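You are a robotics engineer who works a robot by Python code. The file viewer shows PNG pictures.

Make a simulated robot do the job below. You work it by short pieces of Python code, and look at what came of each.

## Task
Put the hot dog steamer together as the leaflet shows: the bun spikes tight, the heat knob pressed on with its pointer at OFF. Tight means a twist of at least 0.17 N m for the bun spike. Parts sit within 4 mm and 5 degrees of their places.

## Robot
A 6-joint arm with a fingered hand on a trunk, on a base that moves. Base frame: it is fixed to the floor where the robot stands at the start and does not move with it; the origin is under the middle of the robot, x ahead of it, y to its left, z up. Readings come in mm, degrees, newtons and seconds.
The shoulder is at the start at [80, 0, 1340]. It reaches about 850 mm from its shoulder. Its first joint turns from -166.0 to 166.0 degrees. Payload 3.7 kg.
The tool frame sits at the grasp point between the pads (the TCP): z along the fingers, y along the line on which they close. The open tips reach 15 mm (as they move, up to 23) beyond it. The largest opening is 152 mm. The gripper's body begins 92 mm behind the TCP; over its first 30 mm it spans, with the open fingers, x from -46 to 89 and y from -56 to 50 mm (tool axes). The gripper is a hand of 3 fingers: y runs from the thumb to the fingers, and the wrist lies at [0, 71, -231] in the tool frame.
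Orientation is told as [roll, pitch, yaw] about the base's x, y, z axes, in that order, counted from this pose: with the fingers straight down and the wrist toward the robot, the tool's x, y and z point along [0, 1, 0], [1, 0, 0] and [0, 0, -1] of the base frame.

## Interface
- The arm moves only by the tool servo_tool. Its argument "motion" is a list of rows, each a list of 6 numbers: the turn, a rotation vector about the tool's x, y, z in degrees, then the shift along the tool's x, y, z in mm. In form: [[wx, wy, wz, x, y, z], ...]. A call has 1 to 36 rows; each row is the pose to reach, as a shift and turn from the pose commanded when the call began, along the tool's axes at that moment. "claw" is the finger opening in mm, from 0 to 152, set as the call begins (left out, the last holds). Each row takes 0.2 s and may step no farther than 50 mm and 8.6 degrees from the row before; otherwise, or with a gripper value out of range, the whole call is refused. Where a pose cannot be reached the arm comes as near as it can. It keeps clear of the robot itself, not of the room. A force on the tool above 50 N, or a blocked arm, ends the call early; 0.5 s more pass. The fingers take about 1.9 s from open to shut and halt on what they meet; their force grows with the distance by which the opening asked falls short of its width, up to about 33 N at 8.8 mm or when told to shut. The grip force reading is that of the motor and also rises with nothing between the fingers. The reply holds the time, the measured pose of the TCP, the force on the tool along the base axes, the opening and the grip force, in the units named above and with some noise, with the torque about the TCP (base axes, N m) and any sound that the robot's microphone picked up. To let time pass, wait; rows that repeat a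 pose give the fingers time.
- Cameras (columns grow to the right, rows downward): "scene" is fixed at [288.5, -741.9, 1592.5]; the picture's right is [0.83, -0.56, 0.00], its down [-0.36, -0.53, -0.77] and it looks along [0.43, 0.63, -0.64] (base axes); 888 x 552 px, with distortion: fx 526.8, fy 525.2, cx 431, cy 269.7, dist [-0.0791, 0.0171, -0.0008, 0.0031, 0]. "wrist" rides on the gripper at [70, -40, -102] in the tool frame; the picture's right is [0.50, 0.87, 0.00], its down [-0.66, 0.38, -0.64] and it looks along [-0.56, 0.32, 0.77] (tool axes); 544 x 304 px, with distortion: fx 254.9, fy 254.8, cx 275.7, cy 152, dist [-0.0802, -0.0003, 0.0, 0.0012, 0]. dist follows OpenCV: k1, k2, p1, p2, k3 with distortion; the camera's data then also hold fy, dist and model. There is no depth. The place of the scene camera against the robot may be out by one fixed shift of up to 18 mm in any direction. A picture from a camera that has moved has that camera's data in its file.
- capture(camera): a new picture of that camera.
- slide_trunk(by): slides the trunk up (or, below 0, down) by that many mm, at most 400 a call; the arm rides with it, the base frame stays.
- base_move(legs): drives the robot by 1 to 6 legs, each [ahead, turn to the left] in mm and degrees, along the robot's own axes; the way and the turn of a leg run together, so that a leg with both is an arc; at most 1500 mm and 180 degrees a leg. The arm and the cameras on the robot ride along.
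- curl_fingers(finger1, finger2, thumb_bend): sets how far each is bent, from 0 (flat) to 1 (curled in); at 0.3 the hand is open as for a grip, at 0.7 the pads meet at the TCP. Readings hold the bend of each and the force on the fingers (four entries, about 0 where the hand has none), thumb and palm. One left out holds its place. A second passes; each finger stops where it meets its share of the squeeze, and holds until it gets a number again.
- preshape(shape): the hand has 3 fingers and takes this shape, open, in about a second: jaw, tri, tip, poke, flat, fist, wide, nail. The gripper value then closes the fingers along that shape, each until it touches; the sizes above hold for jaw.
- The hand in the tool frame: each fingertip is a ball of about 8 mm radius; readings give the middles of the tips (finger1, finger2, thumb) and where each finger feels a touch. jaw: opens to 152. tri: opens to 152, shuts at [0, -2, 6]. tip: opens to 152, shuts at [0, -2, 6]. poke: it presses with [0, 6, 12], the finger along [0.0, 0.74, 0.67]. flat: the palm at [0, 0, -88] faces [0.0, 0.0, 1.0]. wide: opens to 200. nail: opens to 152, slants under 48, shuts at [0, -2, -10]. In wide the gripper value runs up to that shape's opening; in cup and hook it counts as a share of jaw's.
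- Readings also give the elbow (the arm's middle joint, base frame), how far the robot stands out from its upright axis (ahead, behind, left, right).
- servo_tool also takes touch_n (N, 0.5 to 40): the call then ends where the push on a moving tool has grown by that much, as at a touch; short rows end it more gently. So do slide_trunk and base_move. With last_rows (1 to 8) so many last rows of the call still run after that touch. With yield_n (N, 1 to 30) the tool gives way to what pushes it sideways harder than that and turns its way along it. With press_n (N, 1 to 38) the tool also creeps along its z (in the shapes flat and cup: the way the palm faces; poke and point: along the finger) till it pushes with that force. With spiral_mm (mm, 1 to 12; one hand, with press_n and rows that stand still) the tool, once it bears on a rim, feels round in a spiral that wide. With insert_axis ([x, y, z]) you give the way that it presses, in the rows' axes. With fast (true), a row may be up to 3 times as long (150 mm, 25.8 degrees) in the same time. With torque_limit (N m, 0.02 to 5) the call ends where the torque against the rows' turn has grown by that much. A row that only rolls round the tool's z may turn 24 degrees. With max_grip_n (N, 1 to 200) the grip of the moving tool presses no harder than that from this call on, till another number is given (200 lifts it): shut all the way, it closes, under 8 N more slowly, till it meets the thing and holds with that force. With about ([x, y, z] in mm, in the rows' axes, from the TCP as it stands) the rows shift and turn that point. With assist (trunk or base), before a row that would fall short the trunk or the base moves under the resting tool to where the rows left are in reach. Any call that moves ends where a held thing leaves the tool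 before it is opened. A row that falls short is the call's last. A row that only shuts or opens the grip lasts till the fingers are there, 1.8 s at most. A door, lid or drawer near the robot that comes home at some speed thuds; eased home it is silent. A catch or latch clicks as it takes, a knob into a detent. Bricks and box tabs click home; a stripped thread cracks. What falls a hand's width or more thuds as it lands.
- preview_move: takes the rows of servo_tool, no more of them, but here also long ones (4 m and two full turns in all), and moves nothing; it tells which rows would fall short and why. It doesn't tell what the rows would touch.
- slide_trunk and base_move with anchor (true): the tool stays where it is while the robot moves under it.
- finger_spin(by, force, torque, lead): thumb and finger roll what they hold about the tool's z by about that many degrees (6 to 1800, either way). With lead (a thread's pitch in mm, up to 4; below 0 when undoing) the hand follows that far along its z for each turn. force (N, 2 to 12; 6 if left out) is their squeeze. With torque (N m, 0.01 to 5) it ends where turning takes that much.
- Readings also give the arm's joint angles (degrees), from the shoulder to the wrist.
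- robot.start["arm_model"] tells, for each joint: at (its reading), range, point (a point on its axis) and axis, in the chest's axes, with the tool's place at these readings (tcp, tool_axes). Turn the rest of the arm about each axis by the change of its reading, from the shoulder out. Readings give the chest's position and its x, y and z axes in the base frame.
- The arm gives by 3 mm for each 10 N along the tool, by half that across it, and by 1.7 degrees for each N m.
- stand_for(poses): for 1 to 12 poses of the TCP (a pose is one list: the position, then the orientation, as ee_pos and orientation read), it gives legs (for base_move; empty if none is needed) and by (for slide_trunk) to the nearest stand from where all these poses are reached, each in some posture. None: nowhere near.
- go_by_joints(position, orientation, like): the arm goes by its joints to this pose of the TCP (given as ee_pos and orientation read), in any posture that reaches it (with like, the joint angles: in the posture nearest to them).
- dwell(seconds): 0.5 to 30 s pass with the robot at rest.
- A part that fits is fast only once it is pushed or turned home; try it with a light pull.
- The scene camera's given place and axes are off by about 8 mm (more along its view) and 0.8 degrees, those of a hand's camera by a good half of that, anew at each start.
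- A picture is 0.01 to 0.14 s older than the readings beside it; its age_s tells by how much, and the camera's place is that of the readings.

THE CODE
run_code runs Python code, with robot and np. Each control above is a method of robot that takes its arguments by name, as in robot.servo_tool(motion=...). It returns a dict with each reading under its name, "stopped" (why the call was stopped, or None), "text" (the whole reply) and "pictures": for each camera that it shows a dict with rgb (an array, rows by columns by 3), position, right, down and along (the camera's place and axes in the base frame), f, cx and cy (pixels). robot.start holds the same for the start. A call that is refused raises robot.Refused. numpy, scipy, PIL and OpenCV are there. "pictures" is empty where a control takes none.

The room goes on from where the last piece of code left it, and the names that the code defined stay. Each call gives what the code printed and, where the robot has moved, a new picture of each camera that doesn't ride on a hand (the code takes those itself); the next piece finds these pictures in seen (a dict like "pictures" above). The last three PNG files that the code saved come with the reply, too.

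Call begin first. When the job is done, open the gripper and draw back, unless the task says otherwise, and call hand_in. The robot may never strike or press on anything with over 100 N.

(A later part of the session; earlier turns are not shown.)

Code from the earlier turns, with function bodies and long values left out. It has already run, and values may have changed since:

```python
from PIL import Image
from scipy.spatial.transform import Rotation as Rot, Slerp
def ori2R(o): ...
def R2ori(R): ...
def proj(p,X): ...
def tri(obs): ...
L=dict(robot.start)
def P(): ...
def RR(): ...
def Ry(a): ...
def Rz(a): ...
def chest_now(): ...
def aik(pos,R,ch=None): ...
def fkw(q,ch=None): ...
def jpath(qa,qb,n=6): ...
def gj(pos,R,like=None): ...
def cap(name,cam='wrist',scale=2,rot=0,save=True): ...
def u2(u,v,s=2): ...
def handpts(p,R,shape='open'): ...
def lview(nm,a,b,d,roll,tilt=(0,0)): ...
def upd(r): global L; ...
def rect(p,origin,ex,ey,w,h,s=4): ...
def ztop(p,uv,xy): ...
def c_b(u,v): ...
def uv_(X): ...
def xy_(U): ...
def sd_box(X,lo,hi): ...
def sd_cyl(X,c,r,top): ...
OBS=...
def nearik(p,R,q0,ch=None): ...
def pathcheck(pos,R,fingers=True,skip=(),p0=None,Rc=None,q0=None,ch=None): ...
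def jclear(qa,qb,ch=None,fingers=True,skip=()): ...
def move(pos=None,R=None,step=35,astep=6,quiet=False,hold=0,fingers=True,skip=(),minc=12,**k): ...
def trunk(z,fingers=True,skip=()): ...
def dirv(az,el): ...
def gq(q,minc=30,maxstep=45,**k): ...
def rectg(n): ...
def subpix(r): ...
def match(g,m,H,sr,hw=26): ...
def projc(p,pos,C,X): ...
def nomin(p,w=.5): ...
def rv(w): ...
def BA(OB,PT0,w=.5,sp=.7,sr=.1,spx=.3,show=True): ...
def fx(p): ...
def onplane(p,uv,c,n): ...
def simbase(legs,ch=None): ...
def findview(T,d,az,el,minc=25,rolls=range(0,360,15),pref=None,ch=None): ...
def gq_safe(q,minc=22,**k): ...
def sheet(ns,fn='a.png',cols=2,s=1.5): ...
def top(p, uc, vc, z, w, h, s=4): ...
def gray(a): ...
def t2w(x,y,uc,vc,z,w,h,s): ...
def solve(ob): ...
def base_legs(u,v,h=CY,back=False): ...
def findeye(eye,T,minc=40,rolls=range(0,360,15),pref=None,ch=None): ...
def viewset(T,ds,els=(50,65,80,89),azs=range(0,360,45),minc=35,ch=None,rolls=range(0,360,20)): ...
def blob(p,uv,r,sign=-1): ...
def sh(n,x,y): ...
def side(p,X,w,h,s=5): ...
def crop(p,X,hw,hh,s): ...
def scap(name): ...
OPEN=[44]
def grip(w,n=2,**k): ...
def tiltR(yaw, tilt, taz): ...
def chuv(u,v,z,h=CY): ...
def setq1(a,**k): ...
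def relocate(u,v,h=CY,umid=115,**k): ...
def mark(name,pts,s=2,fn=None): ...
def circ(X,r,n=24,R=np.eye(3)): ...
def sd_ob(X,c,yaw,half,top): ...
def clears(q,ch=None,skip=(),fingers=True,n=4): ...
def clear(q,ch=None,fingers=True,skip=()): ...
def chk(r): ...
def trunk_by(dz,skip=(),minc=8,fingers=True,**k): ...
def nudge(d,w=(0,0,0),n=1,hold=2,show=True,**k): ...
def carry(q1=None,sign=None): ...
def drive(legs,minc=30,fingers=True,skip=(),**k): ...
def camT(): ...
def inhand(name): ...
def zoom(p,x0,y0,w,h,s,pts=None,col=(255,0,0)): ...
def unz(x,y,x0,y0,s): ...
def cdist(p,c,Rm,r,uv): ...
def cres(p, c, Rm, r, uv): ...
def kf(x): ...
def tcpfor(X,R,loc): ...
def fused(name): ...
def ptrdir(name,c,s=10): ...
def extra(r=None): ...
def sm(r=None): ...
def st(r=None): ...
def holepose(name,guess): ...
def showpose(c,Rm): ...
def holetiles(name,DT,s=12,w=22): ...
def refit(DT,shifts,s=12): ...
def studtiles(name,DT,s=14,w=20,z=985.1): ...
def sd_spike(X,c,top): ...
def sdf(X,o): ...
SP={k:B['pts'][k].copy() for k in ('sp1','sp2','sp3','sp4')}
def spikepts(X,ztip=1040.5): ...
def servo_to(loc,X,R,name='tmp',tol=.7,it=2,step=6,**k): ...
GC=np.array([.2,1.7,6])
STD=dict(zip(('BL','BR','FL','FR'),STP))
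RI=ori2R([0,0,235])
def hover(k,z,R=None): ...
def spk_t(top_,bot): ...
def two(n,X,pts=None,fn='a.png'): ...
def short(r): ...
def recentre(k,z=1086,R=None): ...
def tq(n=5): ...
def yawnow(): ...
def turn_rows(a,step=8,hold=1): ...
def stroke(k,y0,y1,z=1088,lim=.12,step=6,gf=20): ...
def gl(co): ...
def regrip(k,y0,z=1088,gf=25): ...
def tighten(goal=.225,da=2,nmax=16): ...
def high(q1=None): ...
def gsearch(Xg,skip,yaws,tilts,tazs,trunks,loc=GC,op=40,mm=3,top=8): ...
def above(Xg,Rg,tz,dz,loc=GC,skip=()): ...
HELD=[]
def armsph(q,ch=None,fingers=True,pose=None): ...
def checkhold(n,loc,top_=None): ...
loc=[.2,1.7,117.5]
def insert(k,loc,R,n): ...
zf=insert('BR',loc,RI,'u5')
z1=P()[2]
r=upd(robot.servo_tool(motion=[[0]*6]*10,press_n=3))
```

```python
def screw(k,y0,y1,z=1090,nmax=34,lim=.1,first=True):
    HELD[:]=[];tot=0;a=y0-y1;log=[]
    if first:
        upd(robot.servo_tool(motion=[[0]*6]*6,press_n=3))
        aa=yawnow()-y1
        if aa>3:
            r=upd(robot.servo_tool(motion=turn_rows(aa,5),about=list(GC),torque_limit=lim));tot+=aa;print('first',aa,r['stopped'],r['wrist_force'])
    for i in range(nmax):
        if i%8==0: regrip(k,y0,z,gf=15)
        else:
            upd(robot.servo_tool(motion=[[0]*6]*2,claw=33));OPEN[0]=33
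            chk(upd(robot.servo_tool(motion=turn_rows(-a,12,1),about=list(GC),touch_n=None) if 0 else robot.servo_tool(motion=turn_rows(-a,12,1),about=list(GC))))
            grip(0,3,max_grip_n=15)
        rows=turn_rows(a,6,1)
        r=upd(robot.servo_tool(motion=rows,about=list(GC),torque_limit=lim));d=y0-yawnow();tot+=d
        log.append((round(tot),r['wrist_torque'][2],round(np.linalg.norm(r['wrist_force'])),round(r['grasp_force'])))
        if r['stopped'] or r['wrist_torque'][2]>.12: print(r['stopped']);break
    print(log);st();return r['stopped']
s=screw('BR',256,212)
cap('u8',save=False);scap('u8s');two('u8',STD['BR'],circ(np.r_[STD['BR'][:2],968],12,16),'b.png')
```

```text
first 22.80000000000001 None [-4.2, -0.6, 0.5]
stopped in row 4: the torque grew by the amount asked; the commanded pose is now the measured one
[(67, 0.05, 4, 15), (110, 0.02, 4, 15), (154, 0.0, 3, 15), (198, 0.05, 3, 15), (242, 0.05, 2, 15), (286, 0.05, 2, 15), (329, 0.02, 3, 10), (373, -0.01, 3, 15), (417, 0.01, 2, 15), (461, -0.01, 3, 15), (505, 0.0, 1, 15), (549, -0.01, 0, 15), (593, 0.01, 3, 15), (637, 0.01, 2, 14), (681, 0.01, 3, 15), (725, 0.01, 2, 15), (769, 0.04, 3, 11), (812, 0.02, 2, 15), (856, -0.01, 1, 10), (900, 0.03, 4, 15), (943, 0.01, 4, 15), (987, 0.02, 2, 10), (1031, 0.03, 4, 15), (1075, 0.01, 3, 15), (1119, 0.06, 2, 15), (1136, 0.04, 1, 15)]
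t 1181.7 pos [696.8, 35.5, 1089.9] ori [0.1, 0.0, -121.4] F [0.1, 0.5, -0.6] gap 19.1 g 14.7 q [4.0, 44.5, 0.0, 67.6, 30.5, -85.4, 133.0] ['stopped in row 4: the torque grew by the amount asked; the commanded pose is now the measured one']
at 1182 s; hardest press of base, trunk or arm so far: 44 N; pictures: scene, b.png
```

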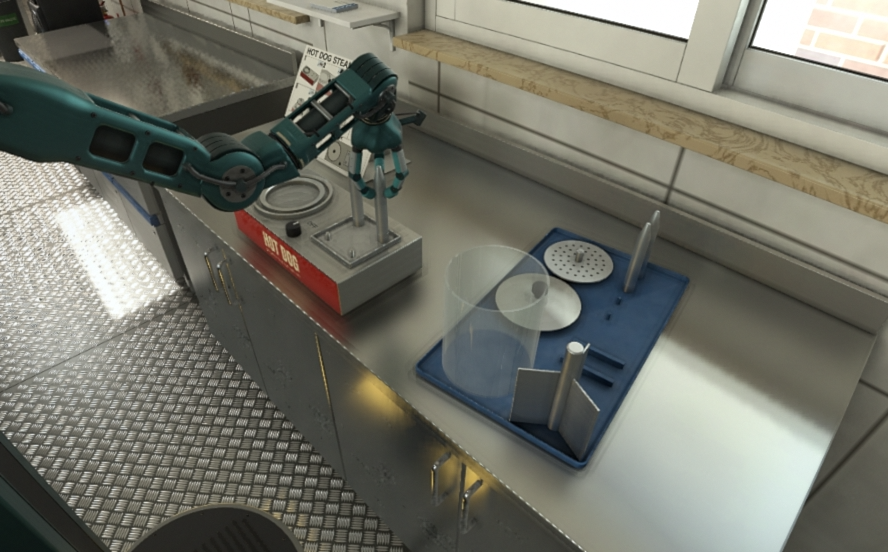

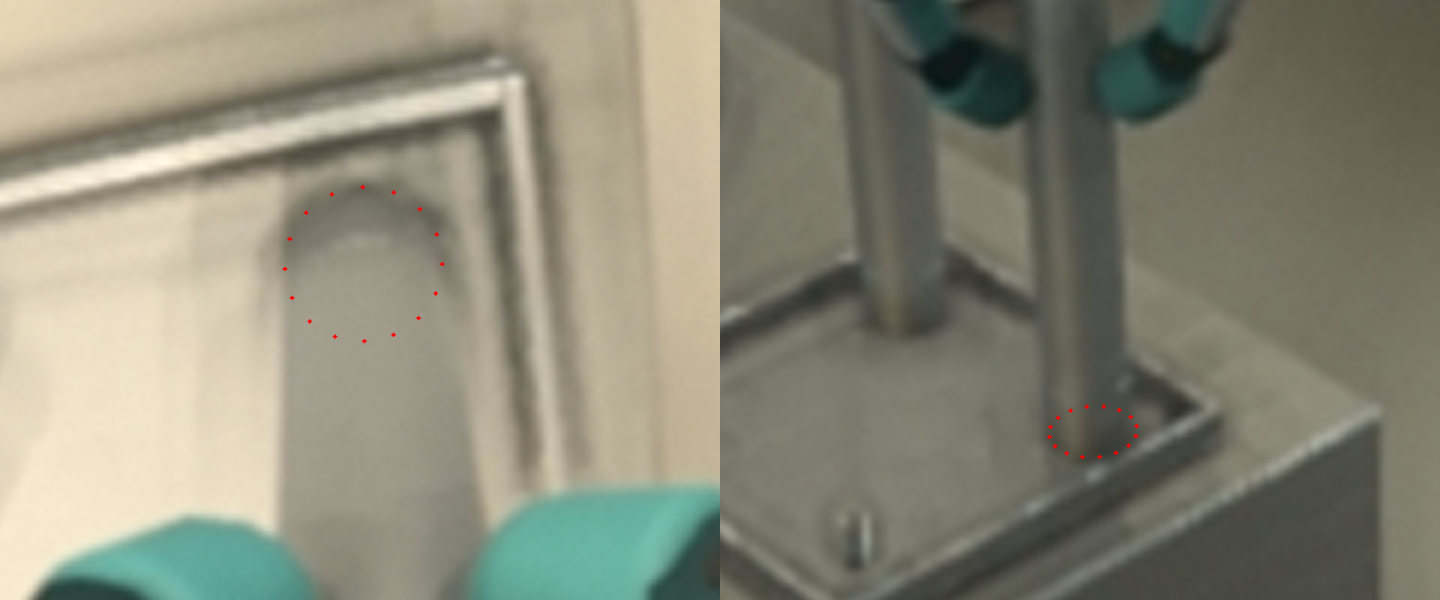

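```python
r=regrip('BR',256,1090);sm(r);print(tq())
tighten(goal=.24,da=3,nmax=14);print(tq(8))
```

```text
pos [695.7, 36.0, 1089.3] ori [-0.1, 0.0, -104.2] F [0.19, 1.51, -1.5] T [-0.07, 0.01, -0.02] gap 19.8 g 25.2 touch [[11.5, 7.4, 6.4], [-10.4, 7.2, 5.3], [0.6, -10.2, 5.1]] 
(-0.006, [-0.3, 1.5, -1.7])
253.4 (0.115, [0.4, 1.7, 0.3]) 25.2 [24.3, 23.1, 0.1, 0.0, 20.6, 0.1] []
250.3 (0.14, [-0.6, 0.1, -0.2]) 24.9 [24.3, 23.5, 0.1, 0.0, 19.6, 0.1] []
247.3 (0.162, [-1.7, -0.4, -1.0]) 25.2 [24.0, 23.3, 0.0, 0.1, 18.7, 0.0] []
244.4 (0.148, [0.2, 1.5, -0.1]) 25.1 [23.8, 22.7, 0.0, 0.0, 18.9, 0.1] []
241.2 (0.162, [-1.5, -0.4, -1.3]) 24.8 [23.8, 23.0, 0.1, 0.1, 17.4, 0.0] []
238.3 (0.173, [-1.8, -0.1, -1.4]) 24.7 [23.6, 23.2, 0.0, 0.0, 17.3, 0.0] []
235.4 (0.192, [-1.8, -0.5, -1.1]) 24.9 [23.6, 22.9, 0.0, 0.0, 17.6, 0.1] []
232.3 (0.222, [-1.2, -0.3, 0.3]) 25.1 [23.9, 22.8, 0.0, 0.0, 17.4, 0.0] []
229.2 (0.248, [-1.4, -0.6, -1.9]) 24.7 [23.9, 22.6, 0.2, 0.1, 17.3, 0.0] []
(0.23, [-1.7, -0.5, -2.0])
at 1224 s; hardest press of base, trunk or arm so far: 44 N; pictures: scene
```

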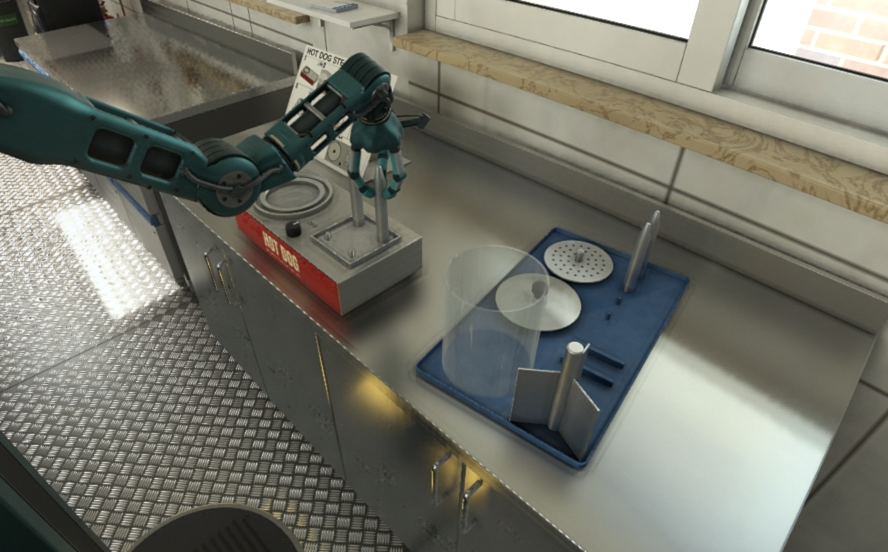

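```python
tighten(goal=.24,da=3,nmax=1);print(tq(6))
def leave(k):
    grip(36,4);chk(nudge([0,0,95],n=8,hold=0));OBS['i'+k]=('s',STD[k][:2],1136.);scap('done'+k);chk(nudge([0,0,60],n=4,hold=0));high();setq1(-35)
leave('BR');relocate(235,-520)
print(chest_now())
res=gsearch(np.r_[SP['sp3'][:2],986],('sp3',),range(205,261,5),[4,6,8,10,12,14],[180,195,210],range(1200,1321,20),top=12)
```

```text
226.6 (0.24, [-1.8, -0.6, -2.2]) 25.1 [23.3, 22.1, 0.0, 0.0, 16.5, 0.1] []
(0.24, [-1.9, -0.5, -2.2])
pos [695.8, 34.6, 1186.4] ori [-0.2, -0.3, -133.9] F [0.2, 0.3, -0.2] T [-0.02, 0.0, 0.02] gap 37.4 g 0.1 touch None 
pos [695.3, 34.3, 1245.1] ori [-0.2, -0.2, -133.9] F [-0.8, 0.1, 0.0] T [-0.03, 0.02, -0.02] gap 37.2 g 0.1 touch None 
t 1237.2 pos [715.5, 33.6, 1302.0] ori [0.1, -0.3, -138.4] F [0.1, -0.1, -0.3] gap 37.2 g 0.1 q [2.8, 65.4, 0.0, 72.7, 21.2, -102.5, 157.7] 
t 1239.0 pos [522.3, 359.2, 1302.7] ori [0.1, -0.4, -100.8] F [0.2, -0.2, -0.7] gap 37.2 g 0.1 q [-35.0, 65.4, 0.0, 72.9, 21.2, -102.8, 157.9] 
   base [ 112.7 -515.1 1473.2] 10.0 clear (153, 'tip', 'iBL') gap 37.2 0.2
   base [ 229.  -520.  1473.2] 7.8 clear (162, 'tip', 'iBR') gap 37.2 0.0
(np.float64(316.4), np.float64(-471.9), np.float64(1473.2), np.float64(7.7703270564160825))
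(14, -16, 1200, 235, 180, np.float64(14.4), [(16, 'finger', 'sp4'), (51, 'fore', 'glass')], array([ -2.,  83.,   0.,  16.,  29., -60., 125.]))
(14, -16, 1200, 235, 180, np.float64(8.5), [(16, 'finger', 'sp4'), (60, 'fore', 'glass')], array([ -2.,  86.,   0.,  11.,  30., -57., 123.]))
(14, -16, 1200, 235, 195, np.float64(15.4), [(16, 'finger', 'sp4'), (53, 'fore', 'glass')], array([ -1.,  83.,   0.,  17.,  34., -60., 124.]))
(14, -16, 1200, 235, 195, np.float64(7.5), [(16, 'finger', 'sp4'), (64, 'fore', 'glass')], array([ -1.,  86.,   0.,  10.,  35., -57., 121.]))
(14, -16, 1220, 235, 180, np.float64(13.1), [(16, 'finger', 'sp4'), (58, 'fore', 'glass')], array([ -2.,  82.,   0.,  15.,  30., -57., 124.]))
(14, -16, 1220, 235, 180, np.float64(9.8), [(16, 'finger', 'sp4'), (63, 'fore', 'glass')], array([ -2.,  84.,   0.,  12.,  31., -56., 123.]))
(14, -16, 1220, 235, 195, np.float64(13.7), [(16, 'finger', 'sp4'), (60, 'fore', 'glass')], array([ -1.,  82.,   0.,  16.,  35., -58., 122.]))
(14, -16, 1220, 235, 195, np.float64(9.3), [(16, 'finger', 'sp4'), (66, 'fore', 'glass')], array([ -1.,  83.,   0.,  11.,  36., -56., 121.]))
(14, -12, 1200, 230, 180, np.float64(24.9), [(12, 'finger', 'sp4'), (28, 'upper', 'glass')], array([ -3.,  79.,   0.,  27.,  25., -62., 134.]))
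(14, -12, 1200, 230, 195, np.float64(25.4), [(12, 'finger', 'sp4'), (28, 'upper', 'glass')], array([ -2.,  78.,   0.,  27.,  30., -62., 133.]))
(14, -12, 1200, 230, 210, np.float64(16.9), [(12, 'finger', 'sp4'), (51, 'upper', 'glass')], array([ -0.,  82.,   0.,  19.,  35., -59., 129.]))
(14, -12, 1200, 230, 210, np.float64(6.1), [(12, 'finger', 'sp4'), (67, 'fore', 'glass')], array([ -0.,  86.,   0.,   8.,  37., -54., 125.]))
at 1250 s; hardest press of base, trunk or arm so far: 44 N; pictures: scene
```

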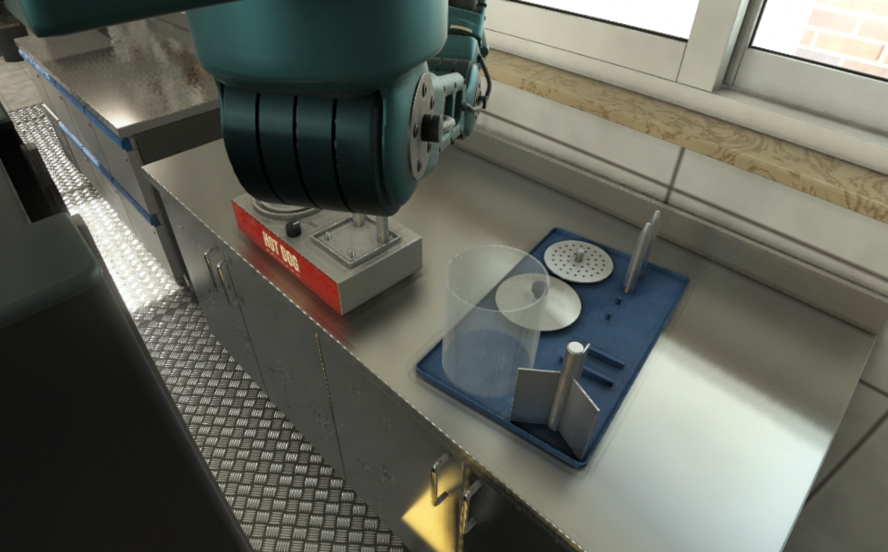

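```python
drive([[0,5],[10,0]],touch_n=None) if 0 else drive([[0,5],[10,0]])
print(uv_(SP['sp3']),uv_(SP['sp4']),L['stands out'])
res=gsearch(np.r_[SP['sp3'][:2],986],('sp3',),range(205,261,5),[6,8,10,12],[180,195],range(1180,1301,20),top=8)
print()
res4=gsearch(np.r_[SP['sp4'][:2],986],('sp3','sp4'),range(195,241,5),[18,20,22,24,26],[180,195],range(1160,1301,20),top=10)
```

```text
base [ 245.9 -519.7 1472.6] 12.8 clear (160, 'tip', 'iBR') gap 37.2 0.1
[1020.  -482.7 1040.4] [1075.7 -474.3 1039.2] [646.0, 268.0, 436.0, 304.0]
(10, -15, 1180, 235, 180, np.float64(17.7), [(15, 'finger', 'sp4'), (42, 'upper', 'glass')], array([  3.,  84.,   0.,  20.,  28., -67., 129.]))
(10, -15, 1200, 235, 180, np.float64(19.9), [(15, 'finger', 'sp4'), (45, 'upper', 'glass')], array([  3.,  82.,   0.,  22.,  29., -67., 129.]))
(10, -15, 1220, 235, 180, np.float64(20.0), [(15, 'finger', 'sp4'), (53, 'upper', 'glass')], array([  3.,  80.,   0.,  22.,  29., -65., 128.]))
(10, -15, 1240, 235, 180, np.float64(18.4), [(15, 'finger', 'sp4'), (64, 'fore', 'glass')], array([  3.,  79.,   0.,  20.,  30., -63., 126.]))
(10, -14, 1180, 235, 195, np.float64(18.2), [(14, 'finger', 'sp4'), (41, 'upper', 'glass')], array([  4.,  84.,   0.,  20.,  31., -67., 128.]))
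(10, -14, 1200, 235, 195, np.float64(20.1), [(14, 'finger', 'sp4'), (45, 'upper', 'glass')], array([  4.,  81.,   0.,  22.,  32., -67., 128.]))
(10, -14, 1220, 235, 195, np.float64(20.1), [(14, 'finger', 'sp4'), (53, 'upper', 'glass')], array([  4.,  79.,   0.,  22.,  32., -65., 127.]))
(10, -14, 1240, 235, 195, np.float64(18.1), [(14, 'finger', 'sp4'), (65, 'cam', 'wall')], array([  4.,  78.,   0.,  20.,  33., -63., 125.]))

(20, -46, 1220, 200, 195, np.float64(5.8), [(46, 'finger', 'wall'), (49, 'fore', 'glass')], array([  1.,  82.,   0.,  10.,  10., -33., 166.]))
(20, -43, 1200, 205, 195, np.float64(9.8), [(43, 'fore', 'glass'), (47, 'finger', 'wall')], array([  1.,  83.,   0.,  12.,  15., -37., 158.]))
(20, -41, 1180, 205, 195, np.float64(8.3), [(41, 'fore', 'glass'), (47, 'finger', 'wall')], array([  1.,  86.,   0.,  10.,  15., -38., 159.]))
(20, -39, 1200, 205, 195, np.float64(13.0), [(39, 'fore', 'glass'), (47, 'finger', 'wall')], array([  1.,  82.,   0.,  15.,  15., -39., 159.]))
(20, -39, 1220, 200, 195, np.float64(4.7), [(39, 'fore', 'glass'), (46, 'finger', 'wall')], array([  1.,  79.,   0.,  17.,   9., -37., 167.]))
(20, -31, 1180, 205, 195, np.float64(12.0), [(31, 'upper', 'glass'), (47, 'finger', 'wall')], array([  1.,  83.,   0.,  17.,  14., -41., 160.]))
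(20, -29, 1200, 200, 195, np.float64(3.7), [(29, 'fore', 'glass'), (46, 'finger', 'wall')], array([  1.,  80.,   0.,  20.,   9., -41., 168.]))
(20, -20, 1180, 200, 195, np.float64(3.2), [(20, 'upper', 'glass'), (46, 'finger', 'wall')], array([  1.,  81.,   0.,  21.,   8., -43., 169.]))
(20, -15, 1160, 200, 195, np.float64(3.0), [(15, 'upper', 'glass'), (44, 'upper', 'divp')], array([  1.,  84.,   0.,  19.,   8., -44., 169.]))
(22, -50, 1260, 210, 195, np.float64(8.0), [(50, 'finger', 'wall'), (58, 'fore', 'glass')], array([  2.,  78.,   0.,  10.,  27., -30., 143.]))
at 1252 s; hardest press of base, trunk or arm so far: 44 N; pictures: scene
```

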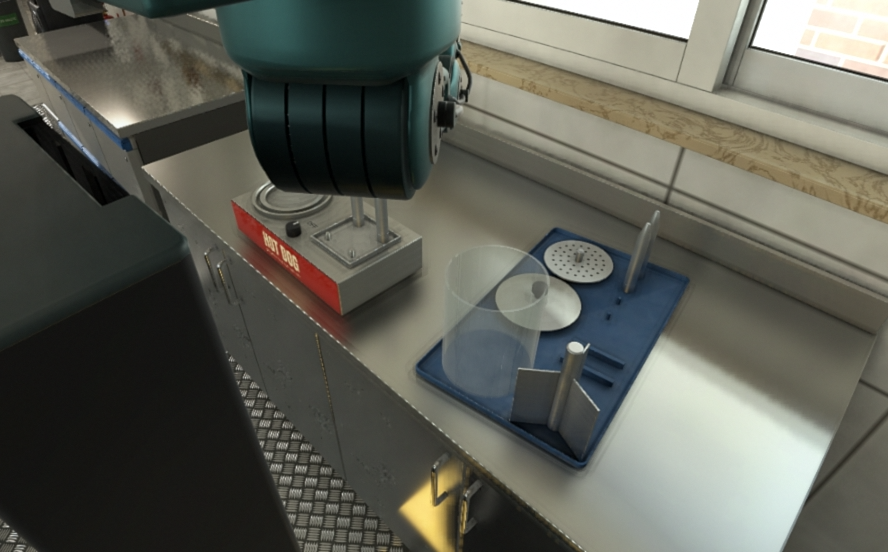

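```python
grip(40,3,max_grip_n=7)
Rg=tiltR(234,10,190);Xg=np.r_[SP['sp3'][:2],986]
above(Xg,Rg,1220,80)
servo_to(GC,Xg+[0,0,80],Rg,'w0',tol=.6);st()
pts=np.vstack([spikepts(SP[k]) for k in ('sp3','sp4')]+[circ(np.r_[SP[k][:2],873],4,8) for k in ('sp1','sp2')])
mark('w0',pts,2.5,'b.png');print(clears(L['joint angles']))
```

```text
t 1254.9 pos [980.3, -324.7, 1302.2] ori [-0.1, -0.2, -137.8] F [0.1, 0.2, -0.7] gap 41.4 g 0.1 q [4.1, 65.2, 0.0, 73.2, 21.5, -102.8, 158.0] 
t 1257.6 pos [1088.3, -295.0, 1245.0] ori [6.8, 7.1, -125.6] F [-0.2, 0.3, -0.4] gap 41.4 g 0.2 q [4.1, 79.5, 0.0, 22.1, 30.7, -64.6, 128.2] 
t 1260.2 pos [1088.1, -296.5, 1074.8] ori [6.8, 7.1, -125.6] F [0.6, -0.5, 0.1] gap 41.4 g 0.1 q [4.2, 79.3, 0.0, 22.3, 30.7, -64.7, 128.2] 
t 1261.5 pos [1090.9, -295.1, 1072.5] ori [6.8, 7.1, -125.6] F [-0.3, 0.0, 0.7] gap 41.4 g 0.1 q [4.1, 80.5, 0.0, 19.6, 31.1, -63.4, 127.3] 
[(22, 'tip', 'sp3'), (35, 'tip', 'sp4'), (65, 'cam', 'wall'), (132, 'fore', 'glass')]
at 1262 s; hardest press of base, trunk or arm so far: 44 N; pictures: scene, b.png
```

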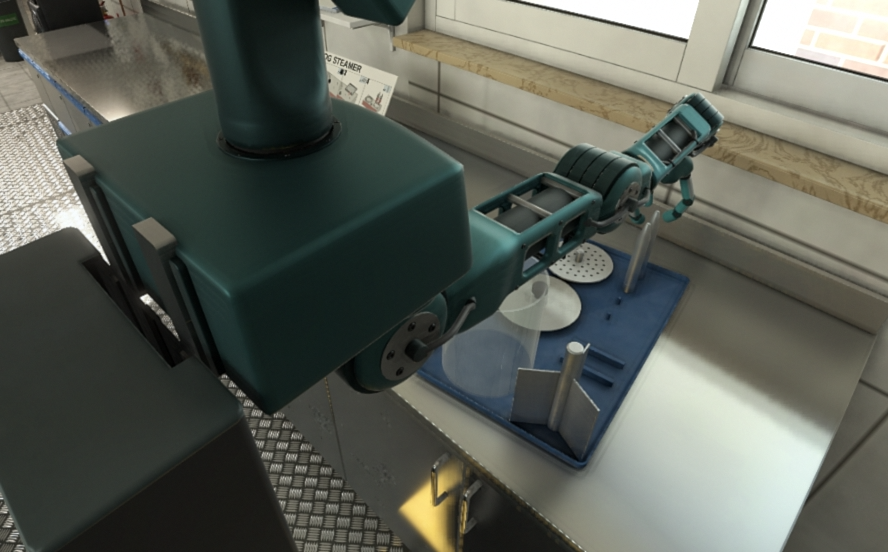

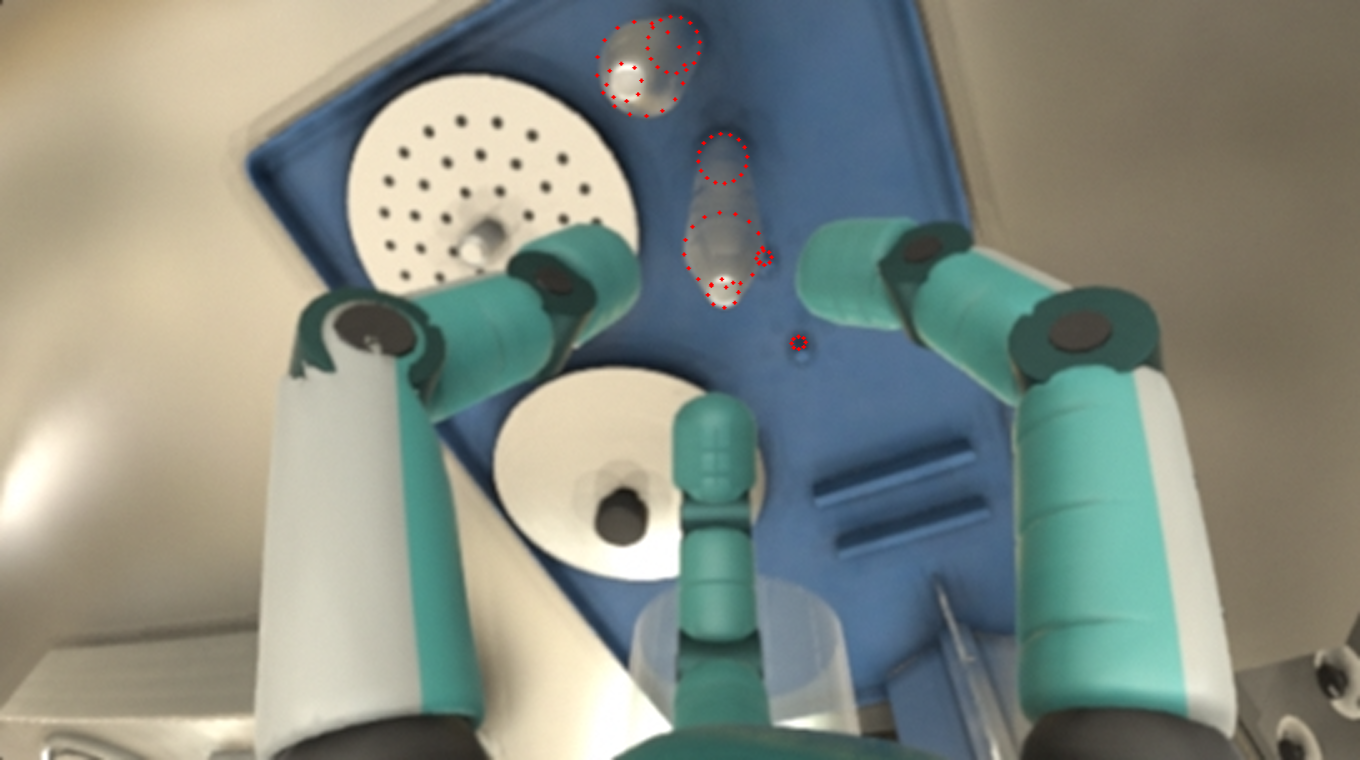

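```python
trunk_by(-79,skip=('sp3',),touch_n=4)
servo_to(GC,Xg,Rg,'w1',tol=.6);st()
pf,Rf=fused('w1');tip_t=Rf.T@(np.r_[Xg[:2],1040.5]-pf);bot_t=Rf.T@(np.r_[Xg[:2],873]-pf);print(tip_t,bot_t)
r=grip(0,4,max_grip_n=7);sm(r);r=grip(0,4,max_grip_n=10);sm(r)
cap('w2',save=False)
if 15<L['finger_gap']<26:
    del OBS['sp3']
    trunk_by(12,touch_n=8);trunk_by(30,touch_n=8);print(tq(3))
cap('w3',save=False)
ims=[zoom(inhand(n),220,10,140,230,3.5,spk_t(tip_t,bot_t)) for n in ('w1','w2','w3')];Image.fromarray(np.hstack(ims)).save('a.png')
```

```text
t 1267.0 pos [1089.1, -295.8, 993.1] ori [6.9, 7.1, -125.7] F [-0.1, -0.1, 0.2] gap 41.4 g 0.1 q [4.1, 80.0, 0.0, 20.7, 30.9, -63.7, 127.6] 
t 1268.3 pos [1088.5, -295.8, 992.0] ori [6.9, 7.2, -125.7] F [-0.4, 0.2, -0.3] gap 41.4 g 0.0 q [4.2, 79.2, 0.0, 22.2, 30.8, -64.4, 127.9] 
[  6.6  -5.8 -47.7] [-13.4  15.1 117.3]
pos [1089.4, -295.0, 991.3] ori [6.9, 7.1, -125.7] F [-0.02, -0.08, 0.27] T [0.03, 0.02, 0.01] gap 22.1 g 7.4 touch [[11.5, 6.1, 5.2], [-10.4, 6.3, 7.2], [1.2, -12.1, 4.9]] 
pos [1089.3, -294.9, 991.3] ori [6.7, 7.2, -125.6] F [-0.08, -0.04, -0.04] T [-0.02, 0.03, 0.01] gap 21.8 g 9.6 touch [[11.1, 5.6, 4.5], [-9.8, 5.9, 6.9], [0.4, -11.8, 4.5]] 
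t 1272.6 pos [1088.7, -297.2, 1004.0] ori [7.0, 7.4, -125.6] F [0.0, 0.0, -1.8] gap 21.7 g 9.7 q [4.2, 79.1, 0.0, 22.8, 30.7, -64.8, 128.2] 
t 1275.3 pos [1089.0, -296.8, 1032.5] ori [7.0, 7.3, -125.6] F [0.2, 0.1, -2.2] gap 21.8 g 10.0 q [4.2, 79.2, 0.0, 22.8, 30.7, -64.9, 128.2] 
(-0.013, [-0.1, -0.1, -1.8])
at 1277 s; hardest press of base, trunk or arm so far: 44 N; pictures: scene, a.png
```

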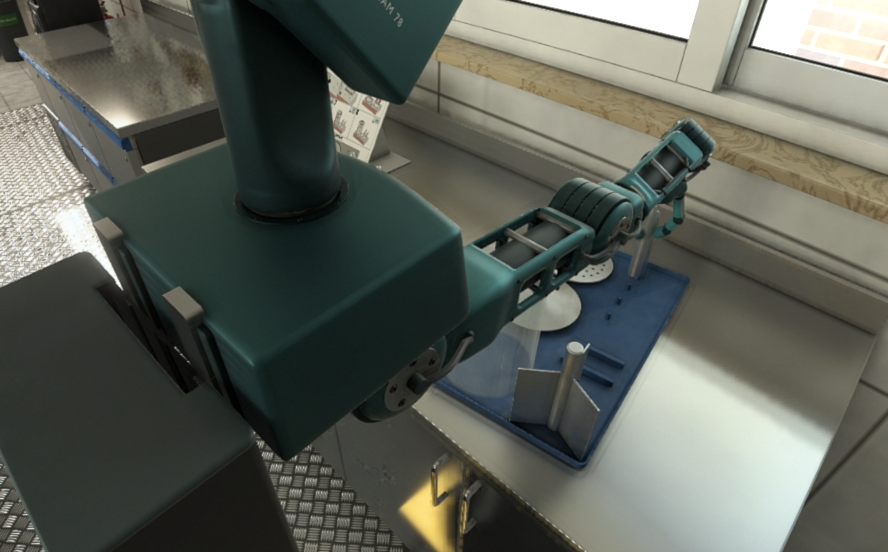

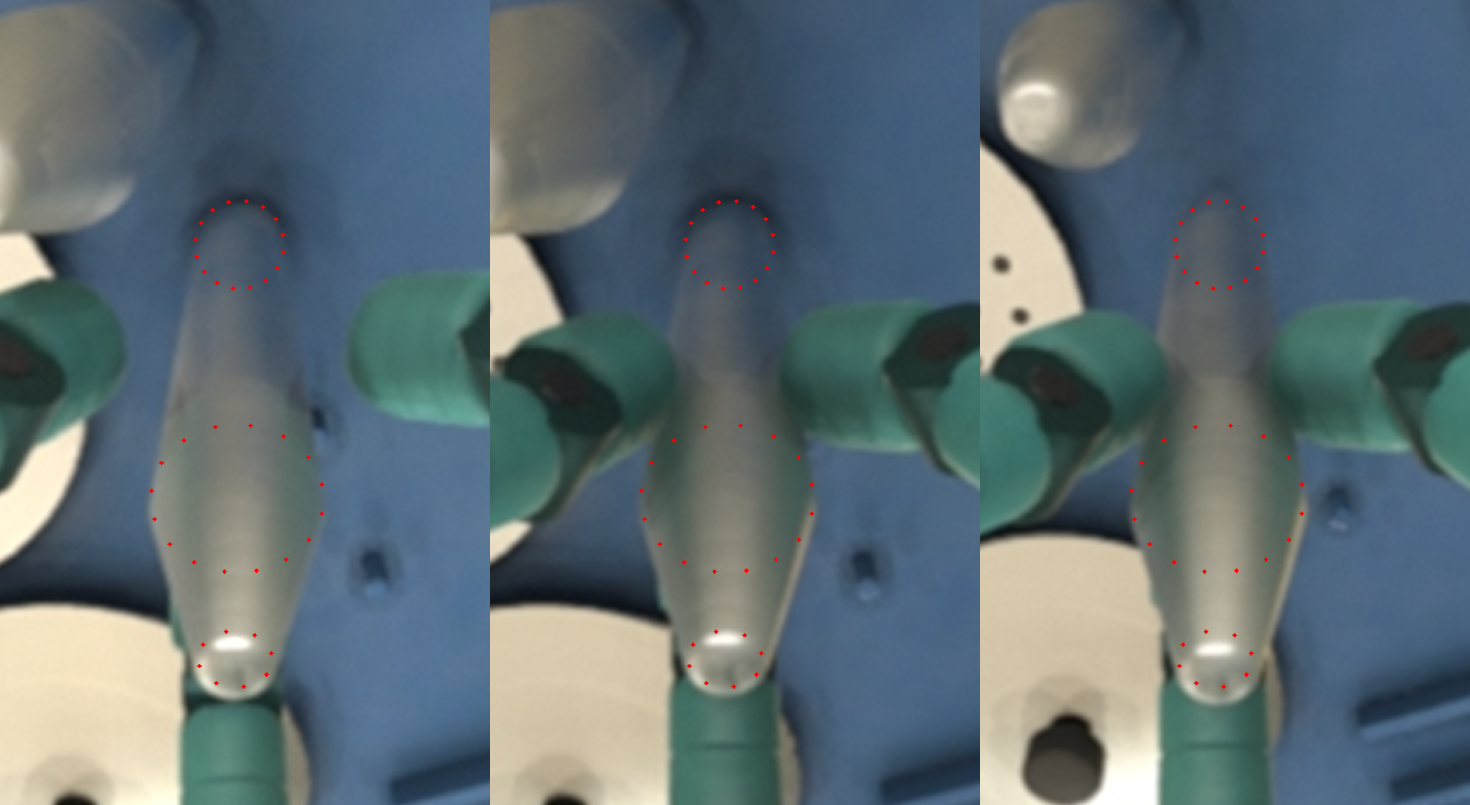

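```python
Rg3=Rf.copy();ax=(bot_t-tip_t)/167.5
HELD[:]=[(bot_t-ax*s_,12) for s_ in (12,30,50,70,90)]
trunk_by(1475-chest_now()[2]);high();setq1(-35);relocate(35,-110);st()
c=chest_now()
for d in range(-30,41,10):
    Rr=Rz(d)@Rg3;OPEN[0]=34
    o=[(round(m),np.round(q),clears(q,c,('studs','steamer'),n=3)) for m,q in aik(tcpfor(np.r_[STD['FL'][:2],970],Rr,bot_t),Rr,c) if q[6]>0 and q[3]>8][:1]
    print(d,o)
for y in range(205,291,10):
    Rr=ori2R([0,0,y]);OPEN[0]=34
    o=[(round(m),clears(q,c,('studs','steamer'),n=3)) for m,q in aik(tcpfor(np.r_[STD['FL'][:2],1084],Rr,GC),Rr,c) if q[6]>0 and q[3]>8][:1]
    print(y,o)
```

```text
t 1280.8 pos [1089.7, -296.4, 1246.2] ori [7.0, 7.4, -125.6] F [0.2, 0.2, -1.4] gap 21.4 g 9.4 q [4.2, 78.8, 0.0, 23.0, 30.7, -64.7, 128.2] 
t 1283.4 pos [980.1, -325.1, 1306.9] ori [0.0, 0.0, -137.6] F [-0.1, -0.1, -1.4] gap 21.5 g 9.9 q [4.2, 65.1, 0.0, 73.1, 21.6, -102.5, 157.8] 
t 1285.3 pos [772.7, 8.1, 1308.7] ori [-0.3, -0.3, -98.7] F [0.3, 0.5, -1.9] gap 21.9 g 10.1 q [-35.1, 65.4, 0.0, 72.5, 21.5, -102.3, 158.0] 
   base [ 116.2 -525.4 1477.6] 12.8 clear (68, 'held', 'iBR') gap 21.9 9.7
   base [  30.  -106.5 1477.5] 10.6 clear (57, 'held', 'iBR') gap 22.5 9.8
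t 1297.4 pos [507.4, 359.6, 1306.1] ori [-0.1, -0.1, -100.5] F [-0.6, 0.2, -1.6] gap 22.5 g 9.8 q [-35.0, 65.3, 0.0, 72.6, 21.7, -102.4, 157.6] 
-30 [(-5, array([-14.,  25.,   0., 100.,  -5., -78., 177.]), [(22, 'finger', 'iBL'), (51, 'held', 'shaft'), (63, 'cam', 'iBR')])]
-20 [(6, array([-11.,  25.,   0., 101.,   4., -78., 166.]), [(27, 'finger', 'iBL'), (51, 'held', 'shaft'), (63, 'cam', 'iBR')])]
-10 [(16, array([ -9.,  25.,   0., 101.,  13., -80., 156.]), [(33, 'finger', 'iBL'), (51, 'held', 'shaft'), (65, 'cam', 'iBR')])]
0 [(26, array([ -6.,  26.,   0.,  99.,  22., -82., 146.]), [(40, 'finger', 'iBL'), (51, 'held', 'shaft'), (62, 'finger', 'iBR')])]
10 [(29, array([ -4.,  27.,   0.,  97.,  30., -86., 137.]), [(46, 'finger', 'iBL'), (51, 'held', 'shaft'), (55, 'finger', 'iBR')])]
20 [(25, array([ -2.,  29.,   0.,  94.,  37., -90., 128.]), [(46, 'finger', 'iBL'), (49, 'finger', 'iBR'), (51, 'held', 'shaft')])]
30 [(20, array([ -1.,  31.,   0.,  90.,  42., -95., 119.]), [(39, 'finger', 'iBL'), (45, 'finger', 'iBR'), (51, 'held', 'shaft')])]
40 [(15, array([   0.,   33.,    0.,   85.,   47., -100.,  111.]), [(33, 'finger', 'iBL'), (44, 'finger', 'iBR'), (51, 'held', 'shaft')])]
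205 [(-4, [(13, 'finger', 'iBL'), (37, 'held', 'shaft'), (43, 'cam', 'iBR')])]
215 [(5, [(21, 'finger', 'iBL'), (39, 'held', 'shaft'), (46, 'cam', 'iBR')])]
225 [(15, [(30, 'finger', 'iBL'), (42, 'held', 'shaft'), (52, 'cam', 'iBR')])]
235 [(24, [(37, 'finger', 'iBL'), (45, 'held', 'shaft'), (54, 'finger', 'iBR')])]
245 [(23, [(38, 'cam', 'iBL'), (48, 'finger', 'iBR'), (48, 'held', 'shaft')])]
255 [(19, [(38, 'cam', 'iBL'), (44, 'finger', 'iBR'), (51, 'held', 'shaft')])]
265 [(15, [(35, 'finger', 'iBL'), (43, 'finger', 'iBR'), (54, 'held', 'shaft')])]
275 [(11, [(29, 'finger', 'iBL'), (45, 'finger', 'iBR'), (56, 'held', 'shaft')])]
285 [(6, [(20, 'finger', 'iBL'), (50, 'finger', 'iBR'), (59, 'held', 'shaft')])]
at 1297 s; hardest press of base, trunk or arm so far: 44 N; pictures: scene
```

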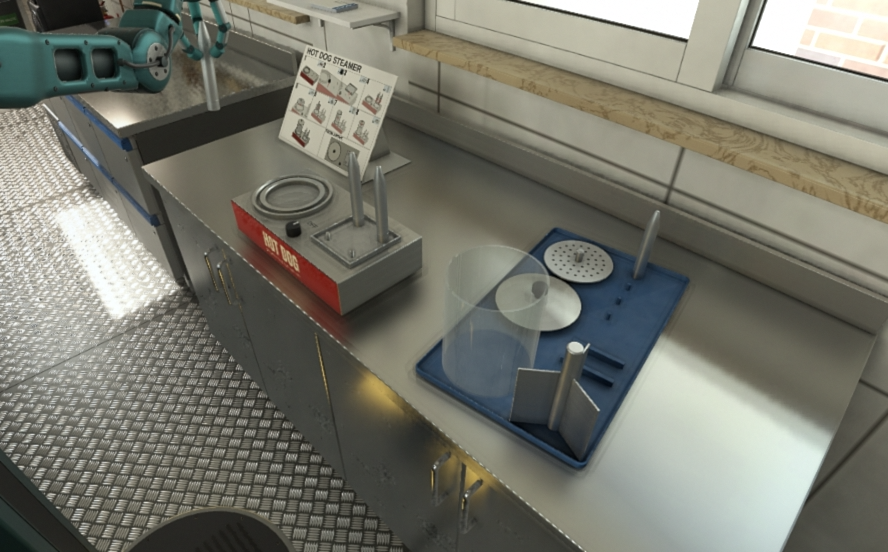

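```python
R3=Rz(8)@Rg3
setq1(-5)
chk(move(tcpfor(np.r_[STD['FL'][:2],1120],R3,bot_t),R3,step=15,astep=3,quiet=True))
chk(move(tcpfor(np.r_[STD['FL'][:2],1015],R3,bot_t),R3,step=12,astep=3,hold=3))
def checkhold(n,loc,top_):
    cap(n,save=False);scap(n+'s');pf,Rf=fused(n);bot_=pf+Rf@np.array(loc)
    tp=pf+Rf@np.array(top_);pts=spk_t(tp,bot_)
    p=fx(n);u,v=proj(p,(bot_+tp)/2);a=zoom(p,230,10,110,230,4,pts)
    p=fx(n+'s');u,v=proj(p,(bot_+tp)/2);b=zoom(p,int(u-35),int(v-52),70,115,8,pts);b2=zoom(p,int(u-35),int(v-52),70,115,8)
    Image.fromarray(np.hstack([a,b,b2])).save('a.png');print('bottom',bot_,'tip',tp)
checkhold('w4',bot_t,tip_t)
```

```text
t 1299.0 pos [678.2, 109.5, 1305.6] ori [-0.5, 0.1, -130.2] F [-0.1, 0.4, -2.6] gap 22.7 g 10.1 q [-4.9, 65.3, 0.0, 72.5, 22.2, -102.2, 157.6] 
t 1303.8 pos [602.8, 101.7, 1134.7] ori [7.0, 7.3, -117.6] F [-0.7, 0.7, -2.1] gap 22.8 g 10.0 q [-5.0, 30.5, 0.0, 102.1, 28.1, -92.1, 142.7] 
bottom [ 602.6  101.5 1015.9] tip [ 602.3  101.5 1183.4]
at 1304 s; hardest press of base, trunk or arm so far: 44 N; pictures: scene, a.png
```

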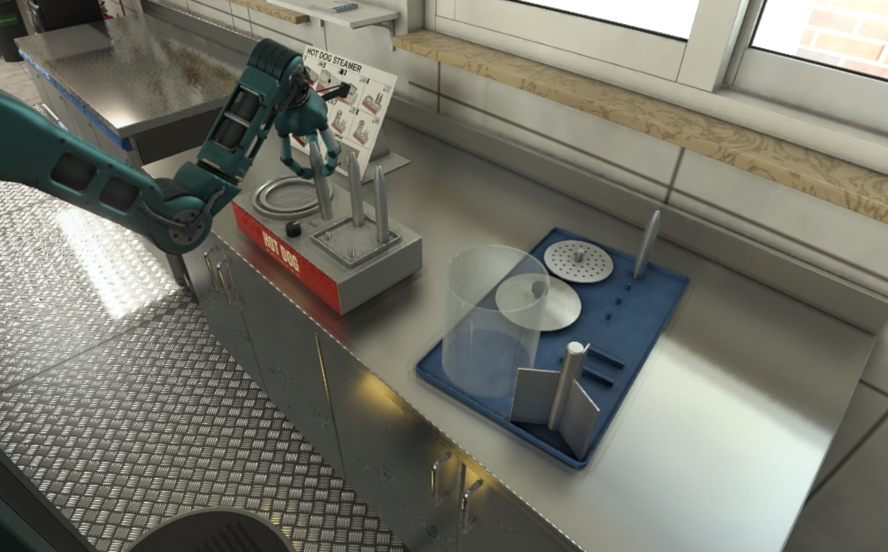

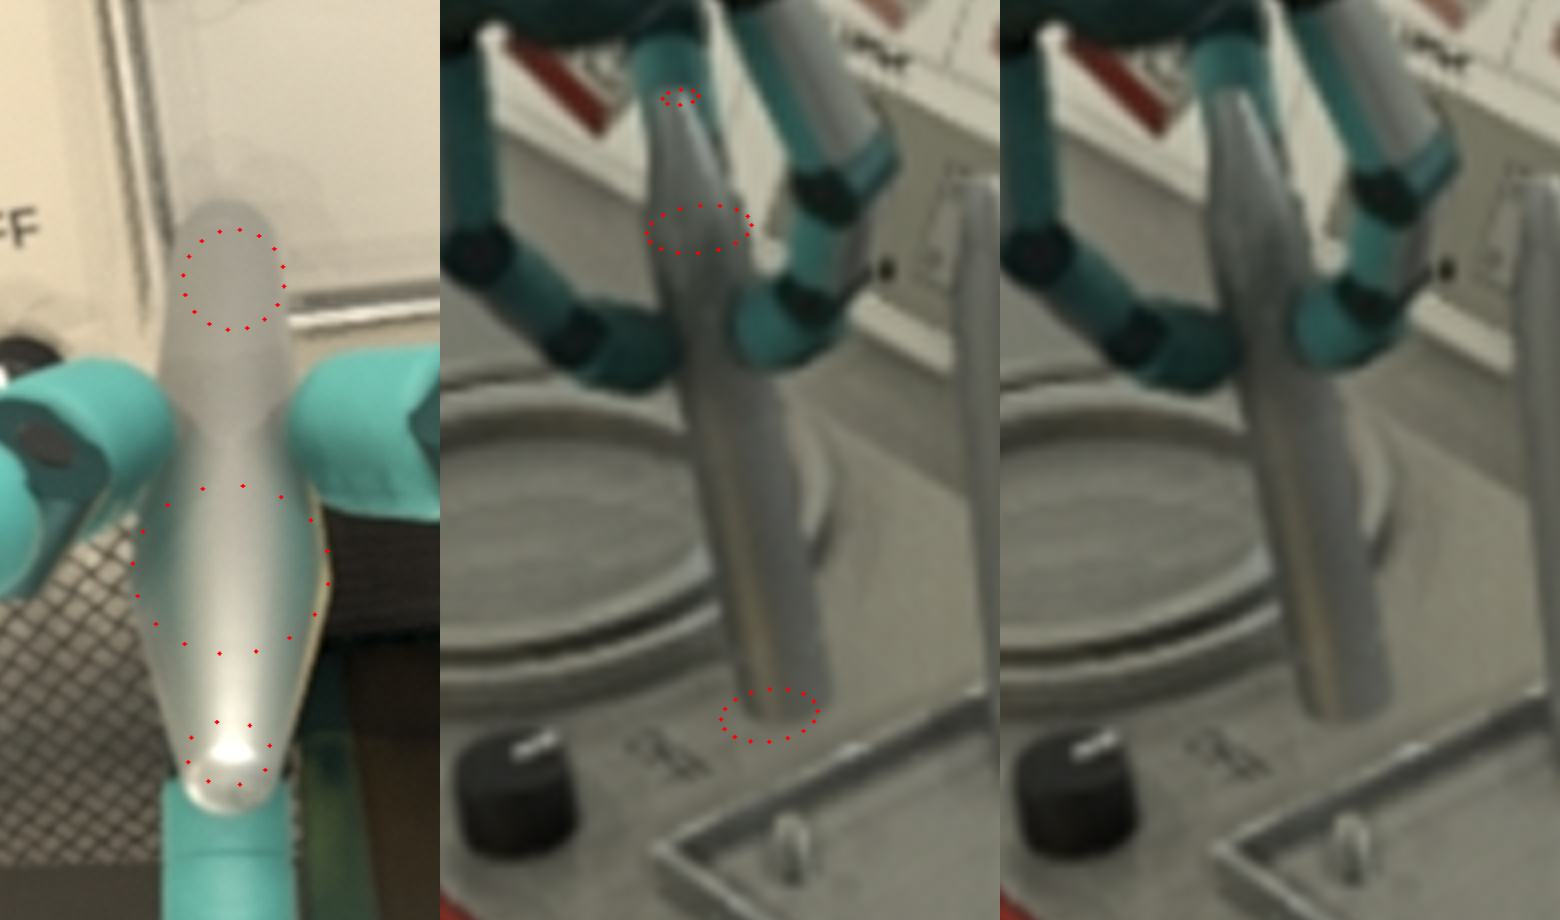

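```python
def refit_spike(n,bot_t,tip_t,dbw,dbs,dtw,dts):
    pw,ps=fx(n),fx(n+'s');pf,Rf=fused(n);out=[]
    for t,dw,ds in ((bot_t,dbw,dbs),(tip_t,dtw,dts)):
        Xw=pf+Rf@t;Xn,e=tri([(pw,proj(pw,Xw)+np.array(dw)/4),(ps,proj(ps,Xw)+np.array(ds)/8)]);print(Xn-Xw,e);out.append(Rf.T@(Xn-pf))
    b,t=out;print('len',np.linalg.norm(b-t),'tilt',np.degrees(np.arccos(-(Rf@(b-t))[2]/np.linalg.norm(b-t))),'at grip',t+(b-t)*(6-t[2])/(b[2]-t[2]));return b,t
b3,t3=refit_spike('w4',bot_t,tip_t,(-9,-30),(12,-19),(2,18),(-5,2))
print(b3,t3)
def upright(b,t,Rc):
    a=Rc@(b-t);a/=np.linalg.norm(a);return Rot.align_vectors([[0,0,-1.]],[a])[0].as_matrix()@Rc
R3=upright(b3,t3,fused('w4')[1]);print(R2ori(R3))
servo_to(b3,np.r_[STD['FL'][:2],1000],R3,'w5',tol=.5,it=3);checkhold('w5',b3,t3)
```

```text
[6.3 3.  1.5] [1.3, 0.6]
[-1.7 -0.4  0.3] [0.7, 0.2]
len 166.52659616083196 tilt 3.088986792055931 at grip [ 0.6 -0.1  6. ]
[ -9.2   9.4 117. ] [  5.4  -4.7 -48.2]
[   5.     4.9 -117.8]
bottom [603.2  97.9 999.5] tip [ 603.6   99.  1166.1]
at 1308 s; hardest press of base, trunk or arm so far: 44 N; pictures: scene, a.png
```

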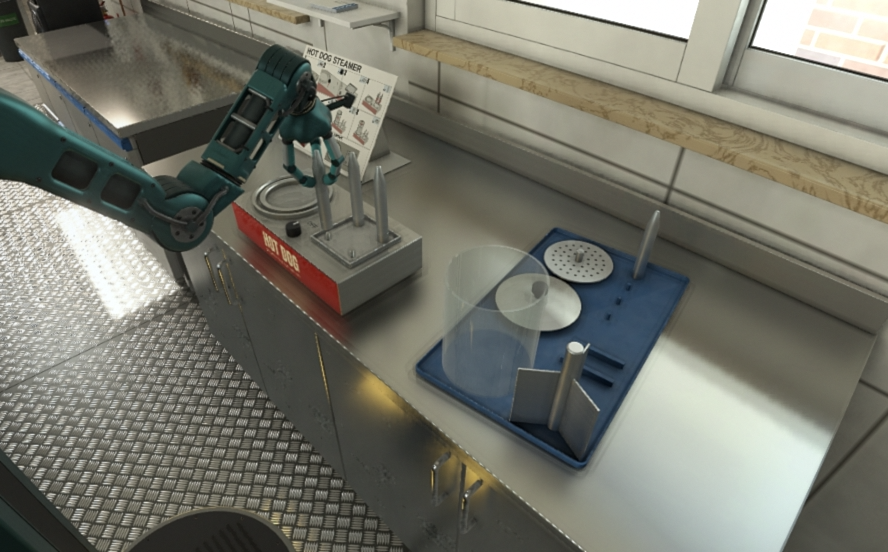

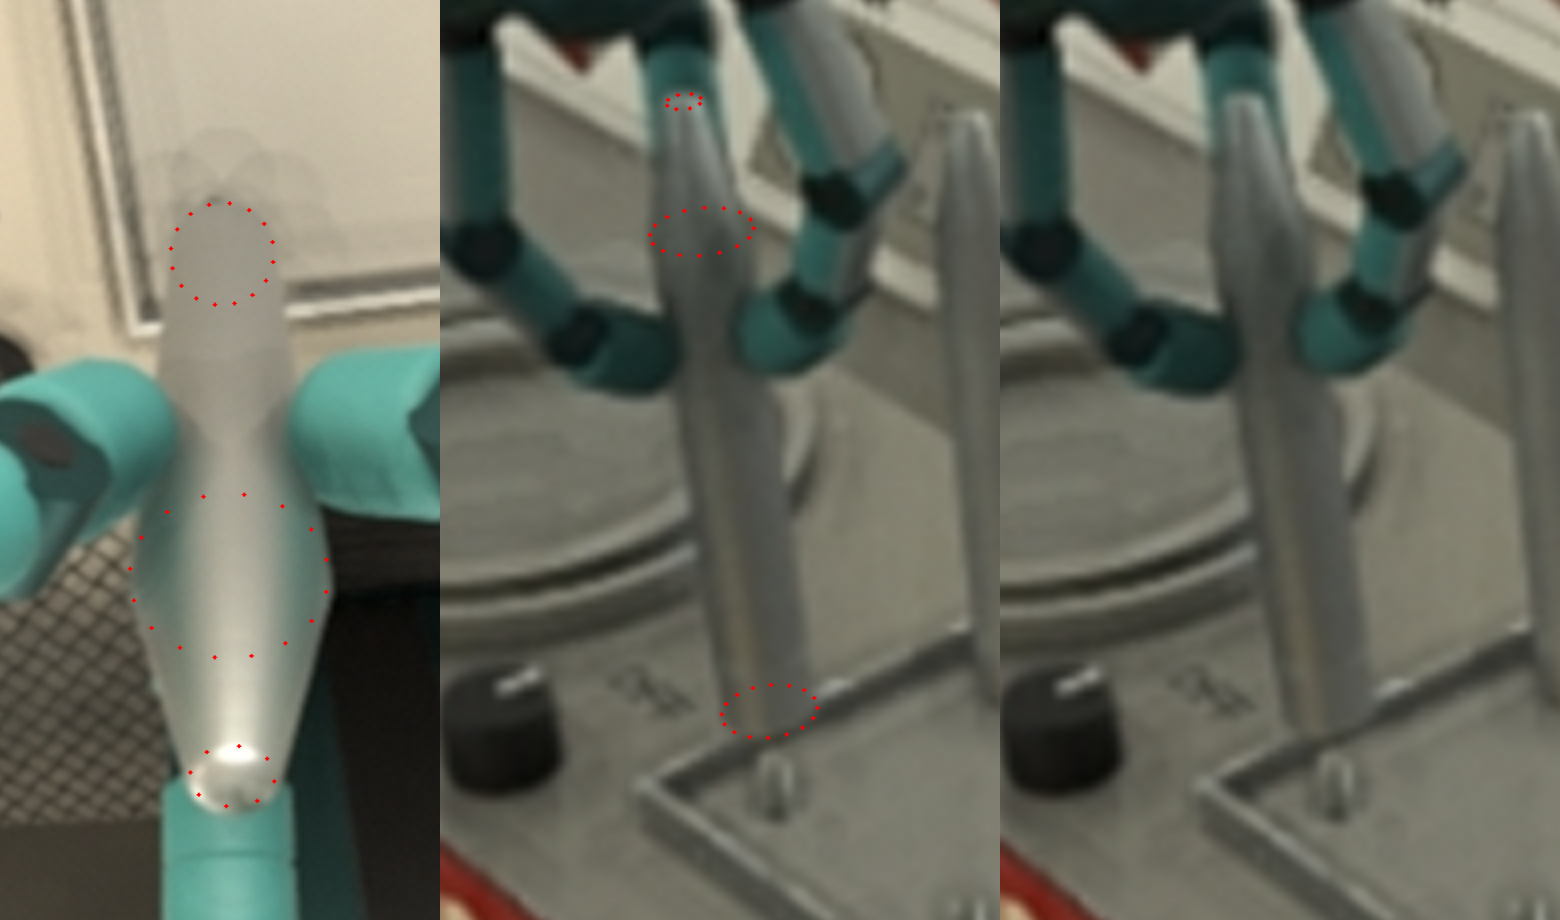

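```python
b3=b3+np.array([.2,.4,0])
zf=insert('FL',b3,R3,'w6')
checkhold('w7',b3,t3);two('w7',STD['FL'],circ(np.r_[STD['FL'][:2],zf],12,16),'b.png')
```

```text
foot [604.2 100.6 990.4] [   5.1    4.9 -117.8]
pos [603.7, 99.5, 1100.1] ori [5.2, 4.8, -117.8] F [-0.9, -0.4, -1.9] T [0.02, 0.03, 0.01] gap 22.0 g 10.1 touch [[11.6, 6.4, 4.8], [-10.6, 5.7, 5.9], [0.8, -11.8, 5.3]] ["stopped in row 8: the force on the tool changed by as much as was asked; the commanded pose now lies on the row's line, as far along as the tool got"]
foot z 983.5 [-0.44, 0.27, -1.49]
bottom [604.4  99.7 983. ] tip [ 604.1  100.5 1149.5]
at 1314 s; hardest press of base, trunk or arm so far: 44 N; pictures: scene, a.png, b.png
```

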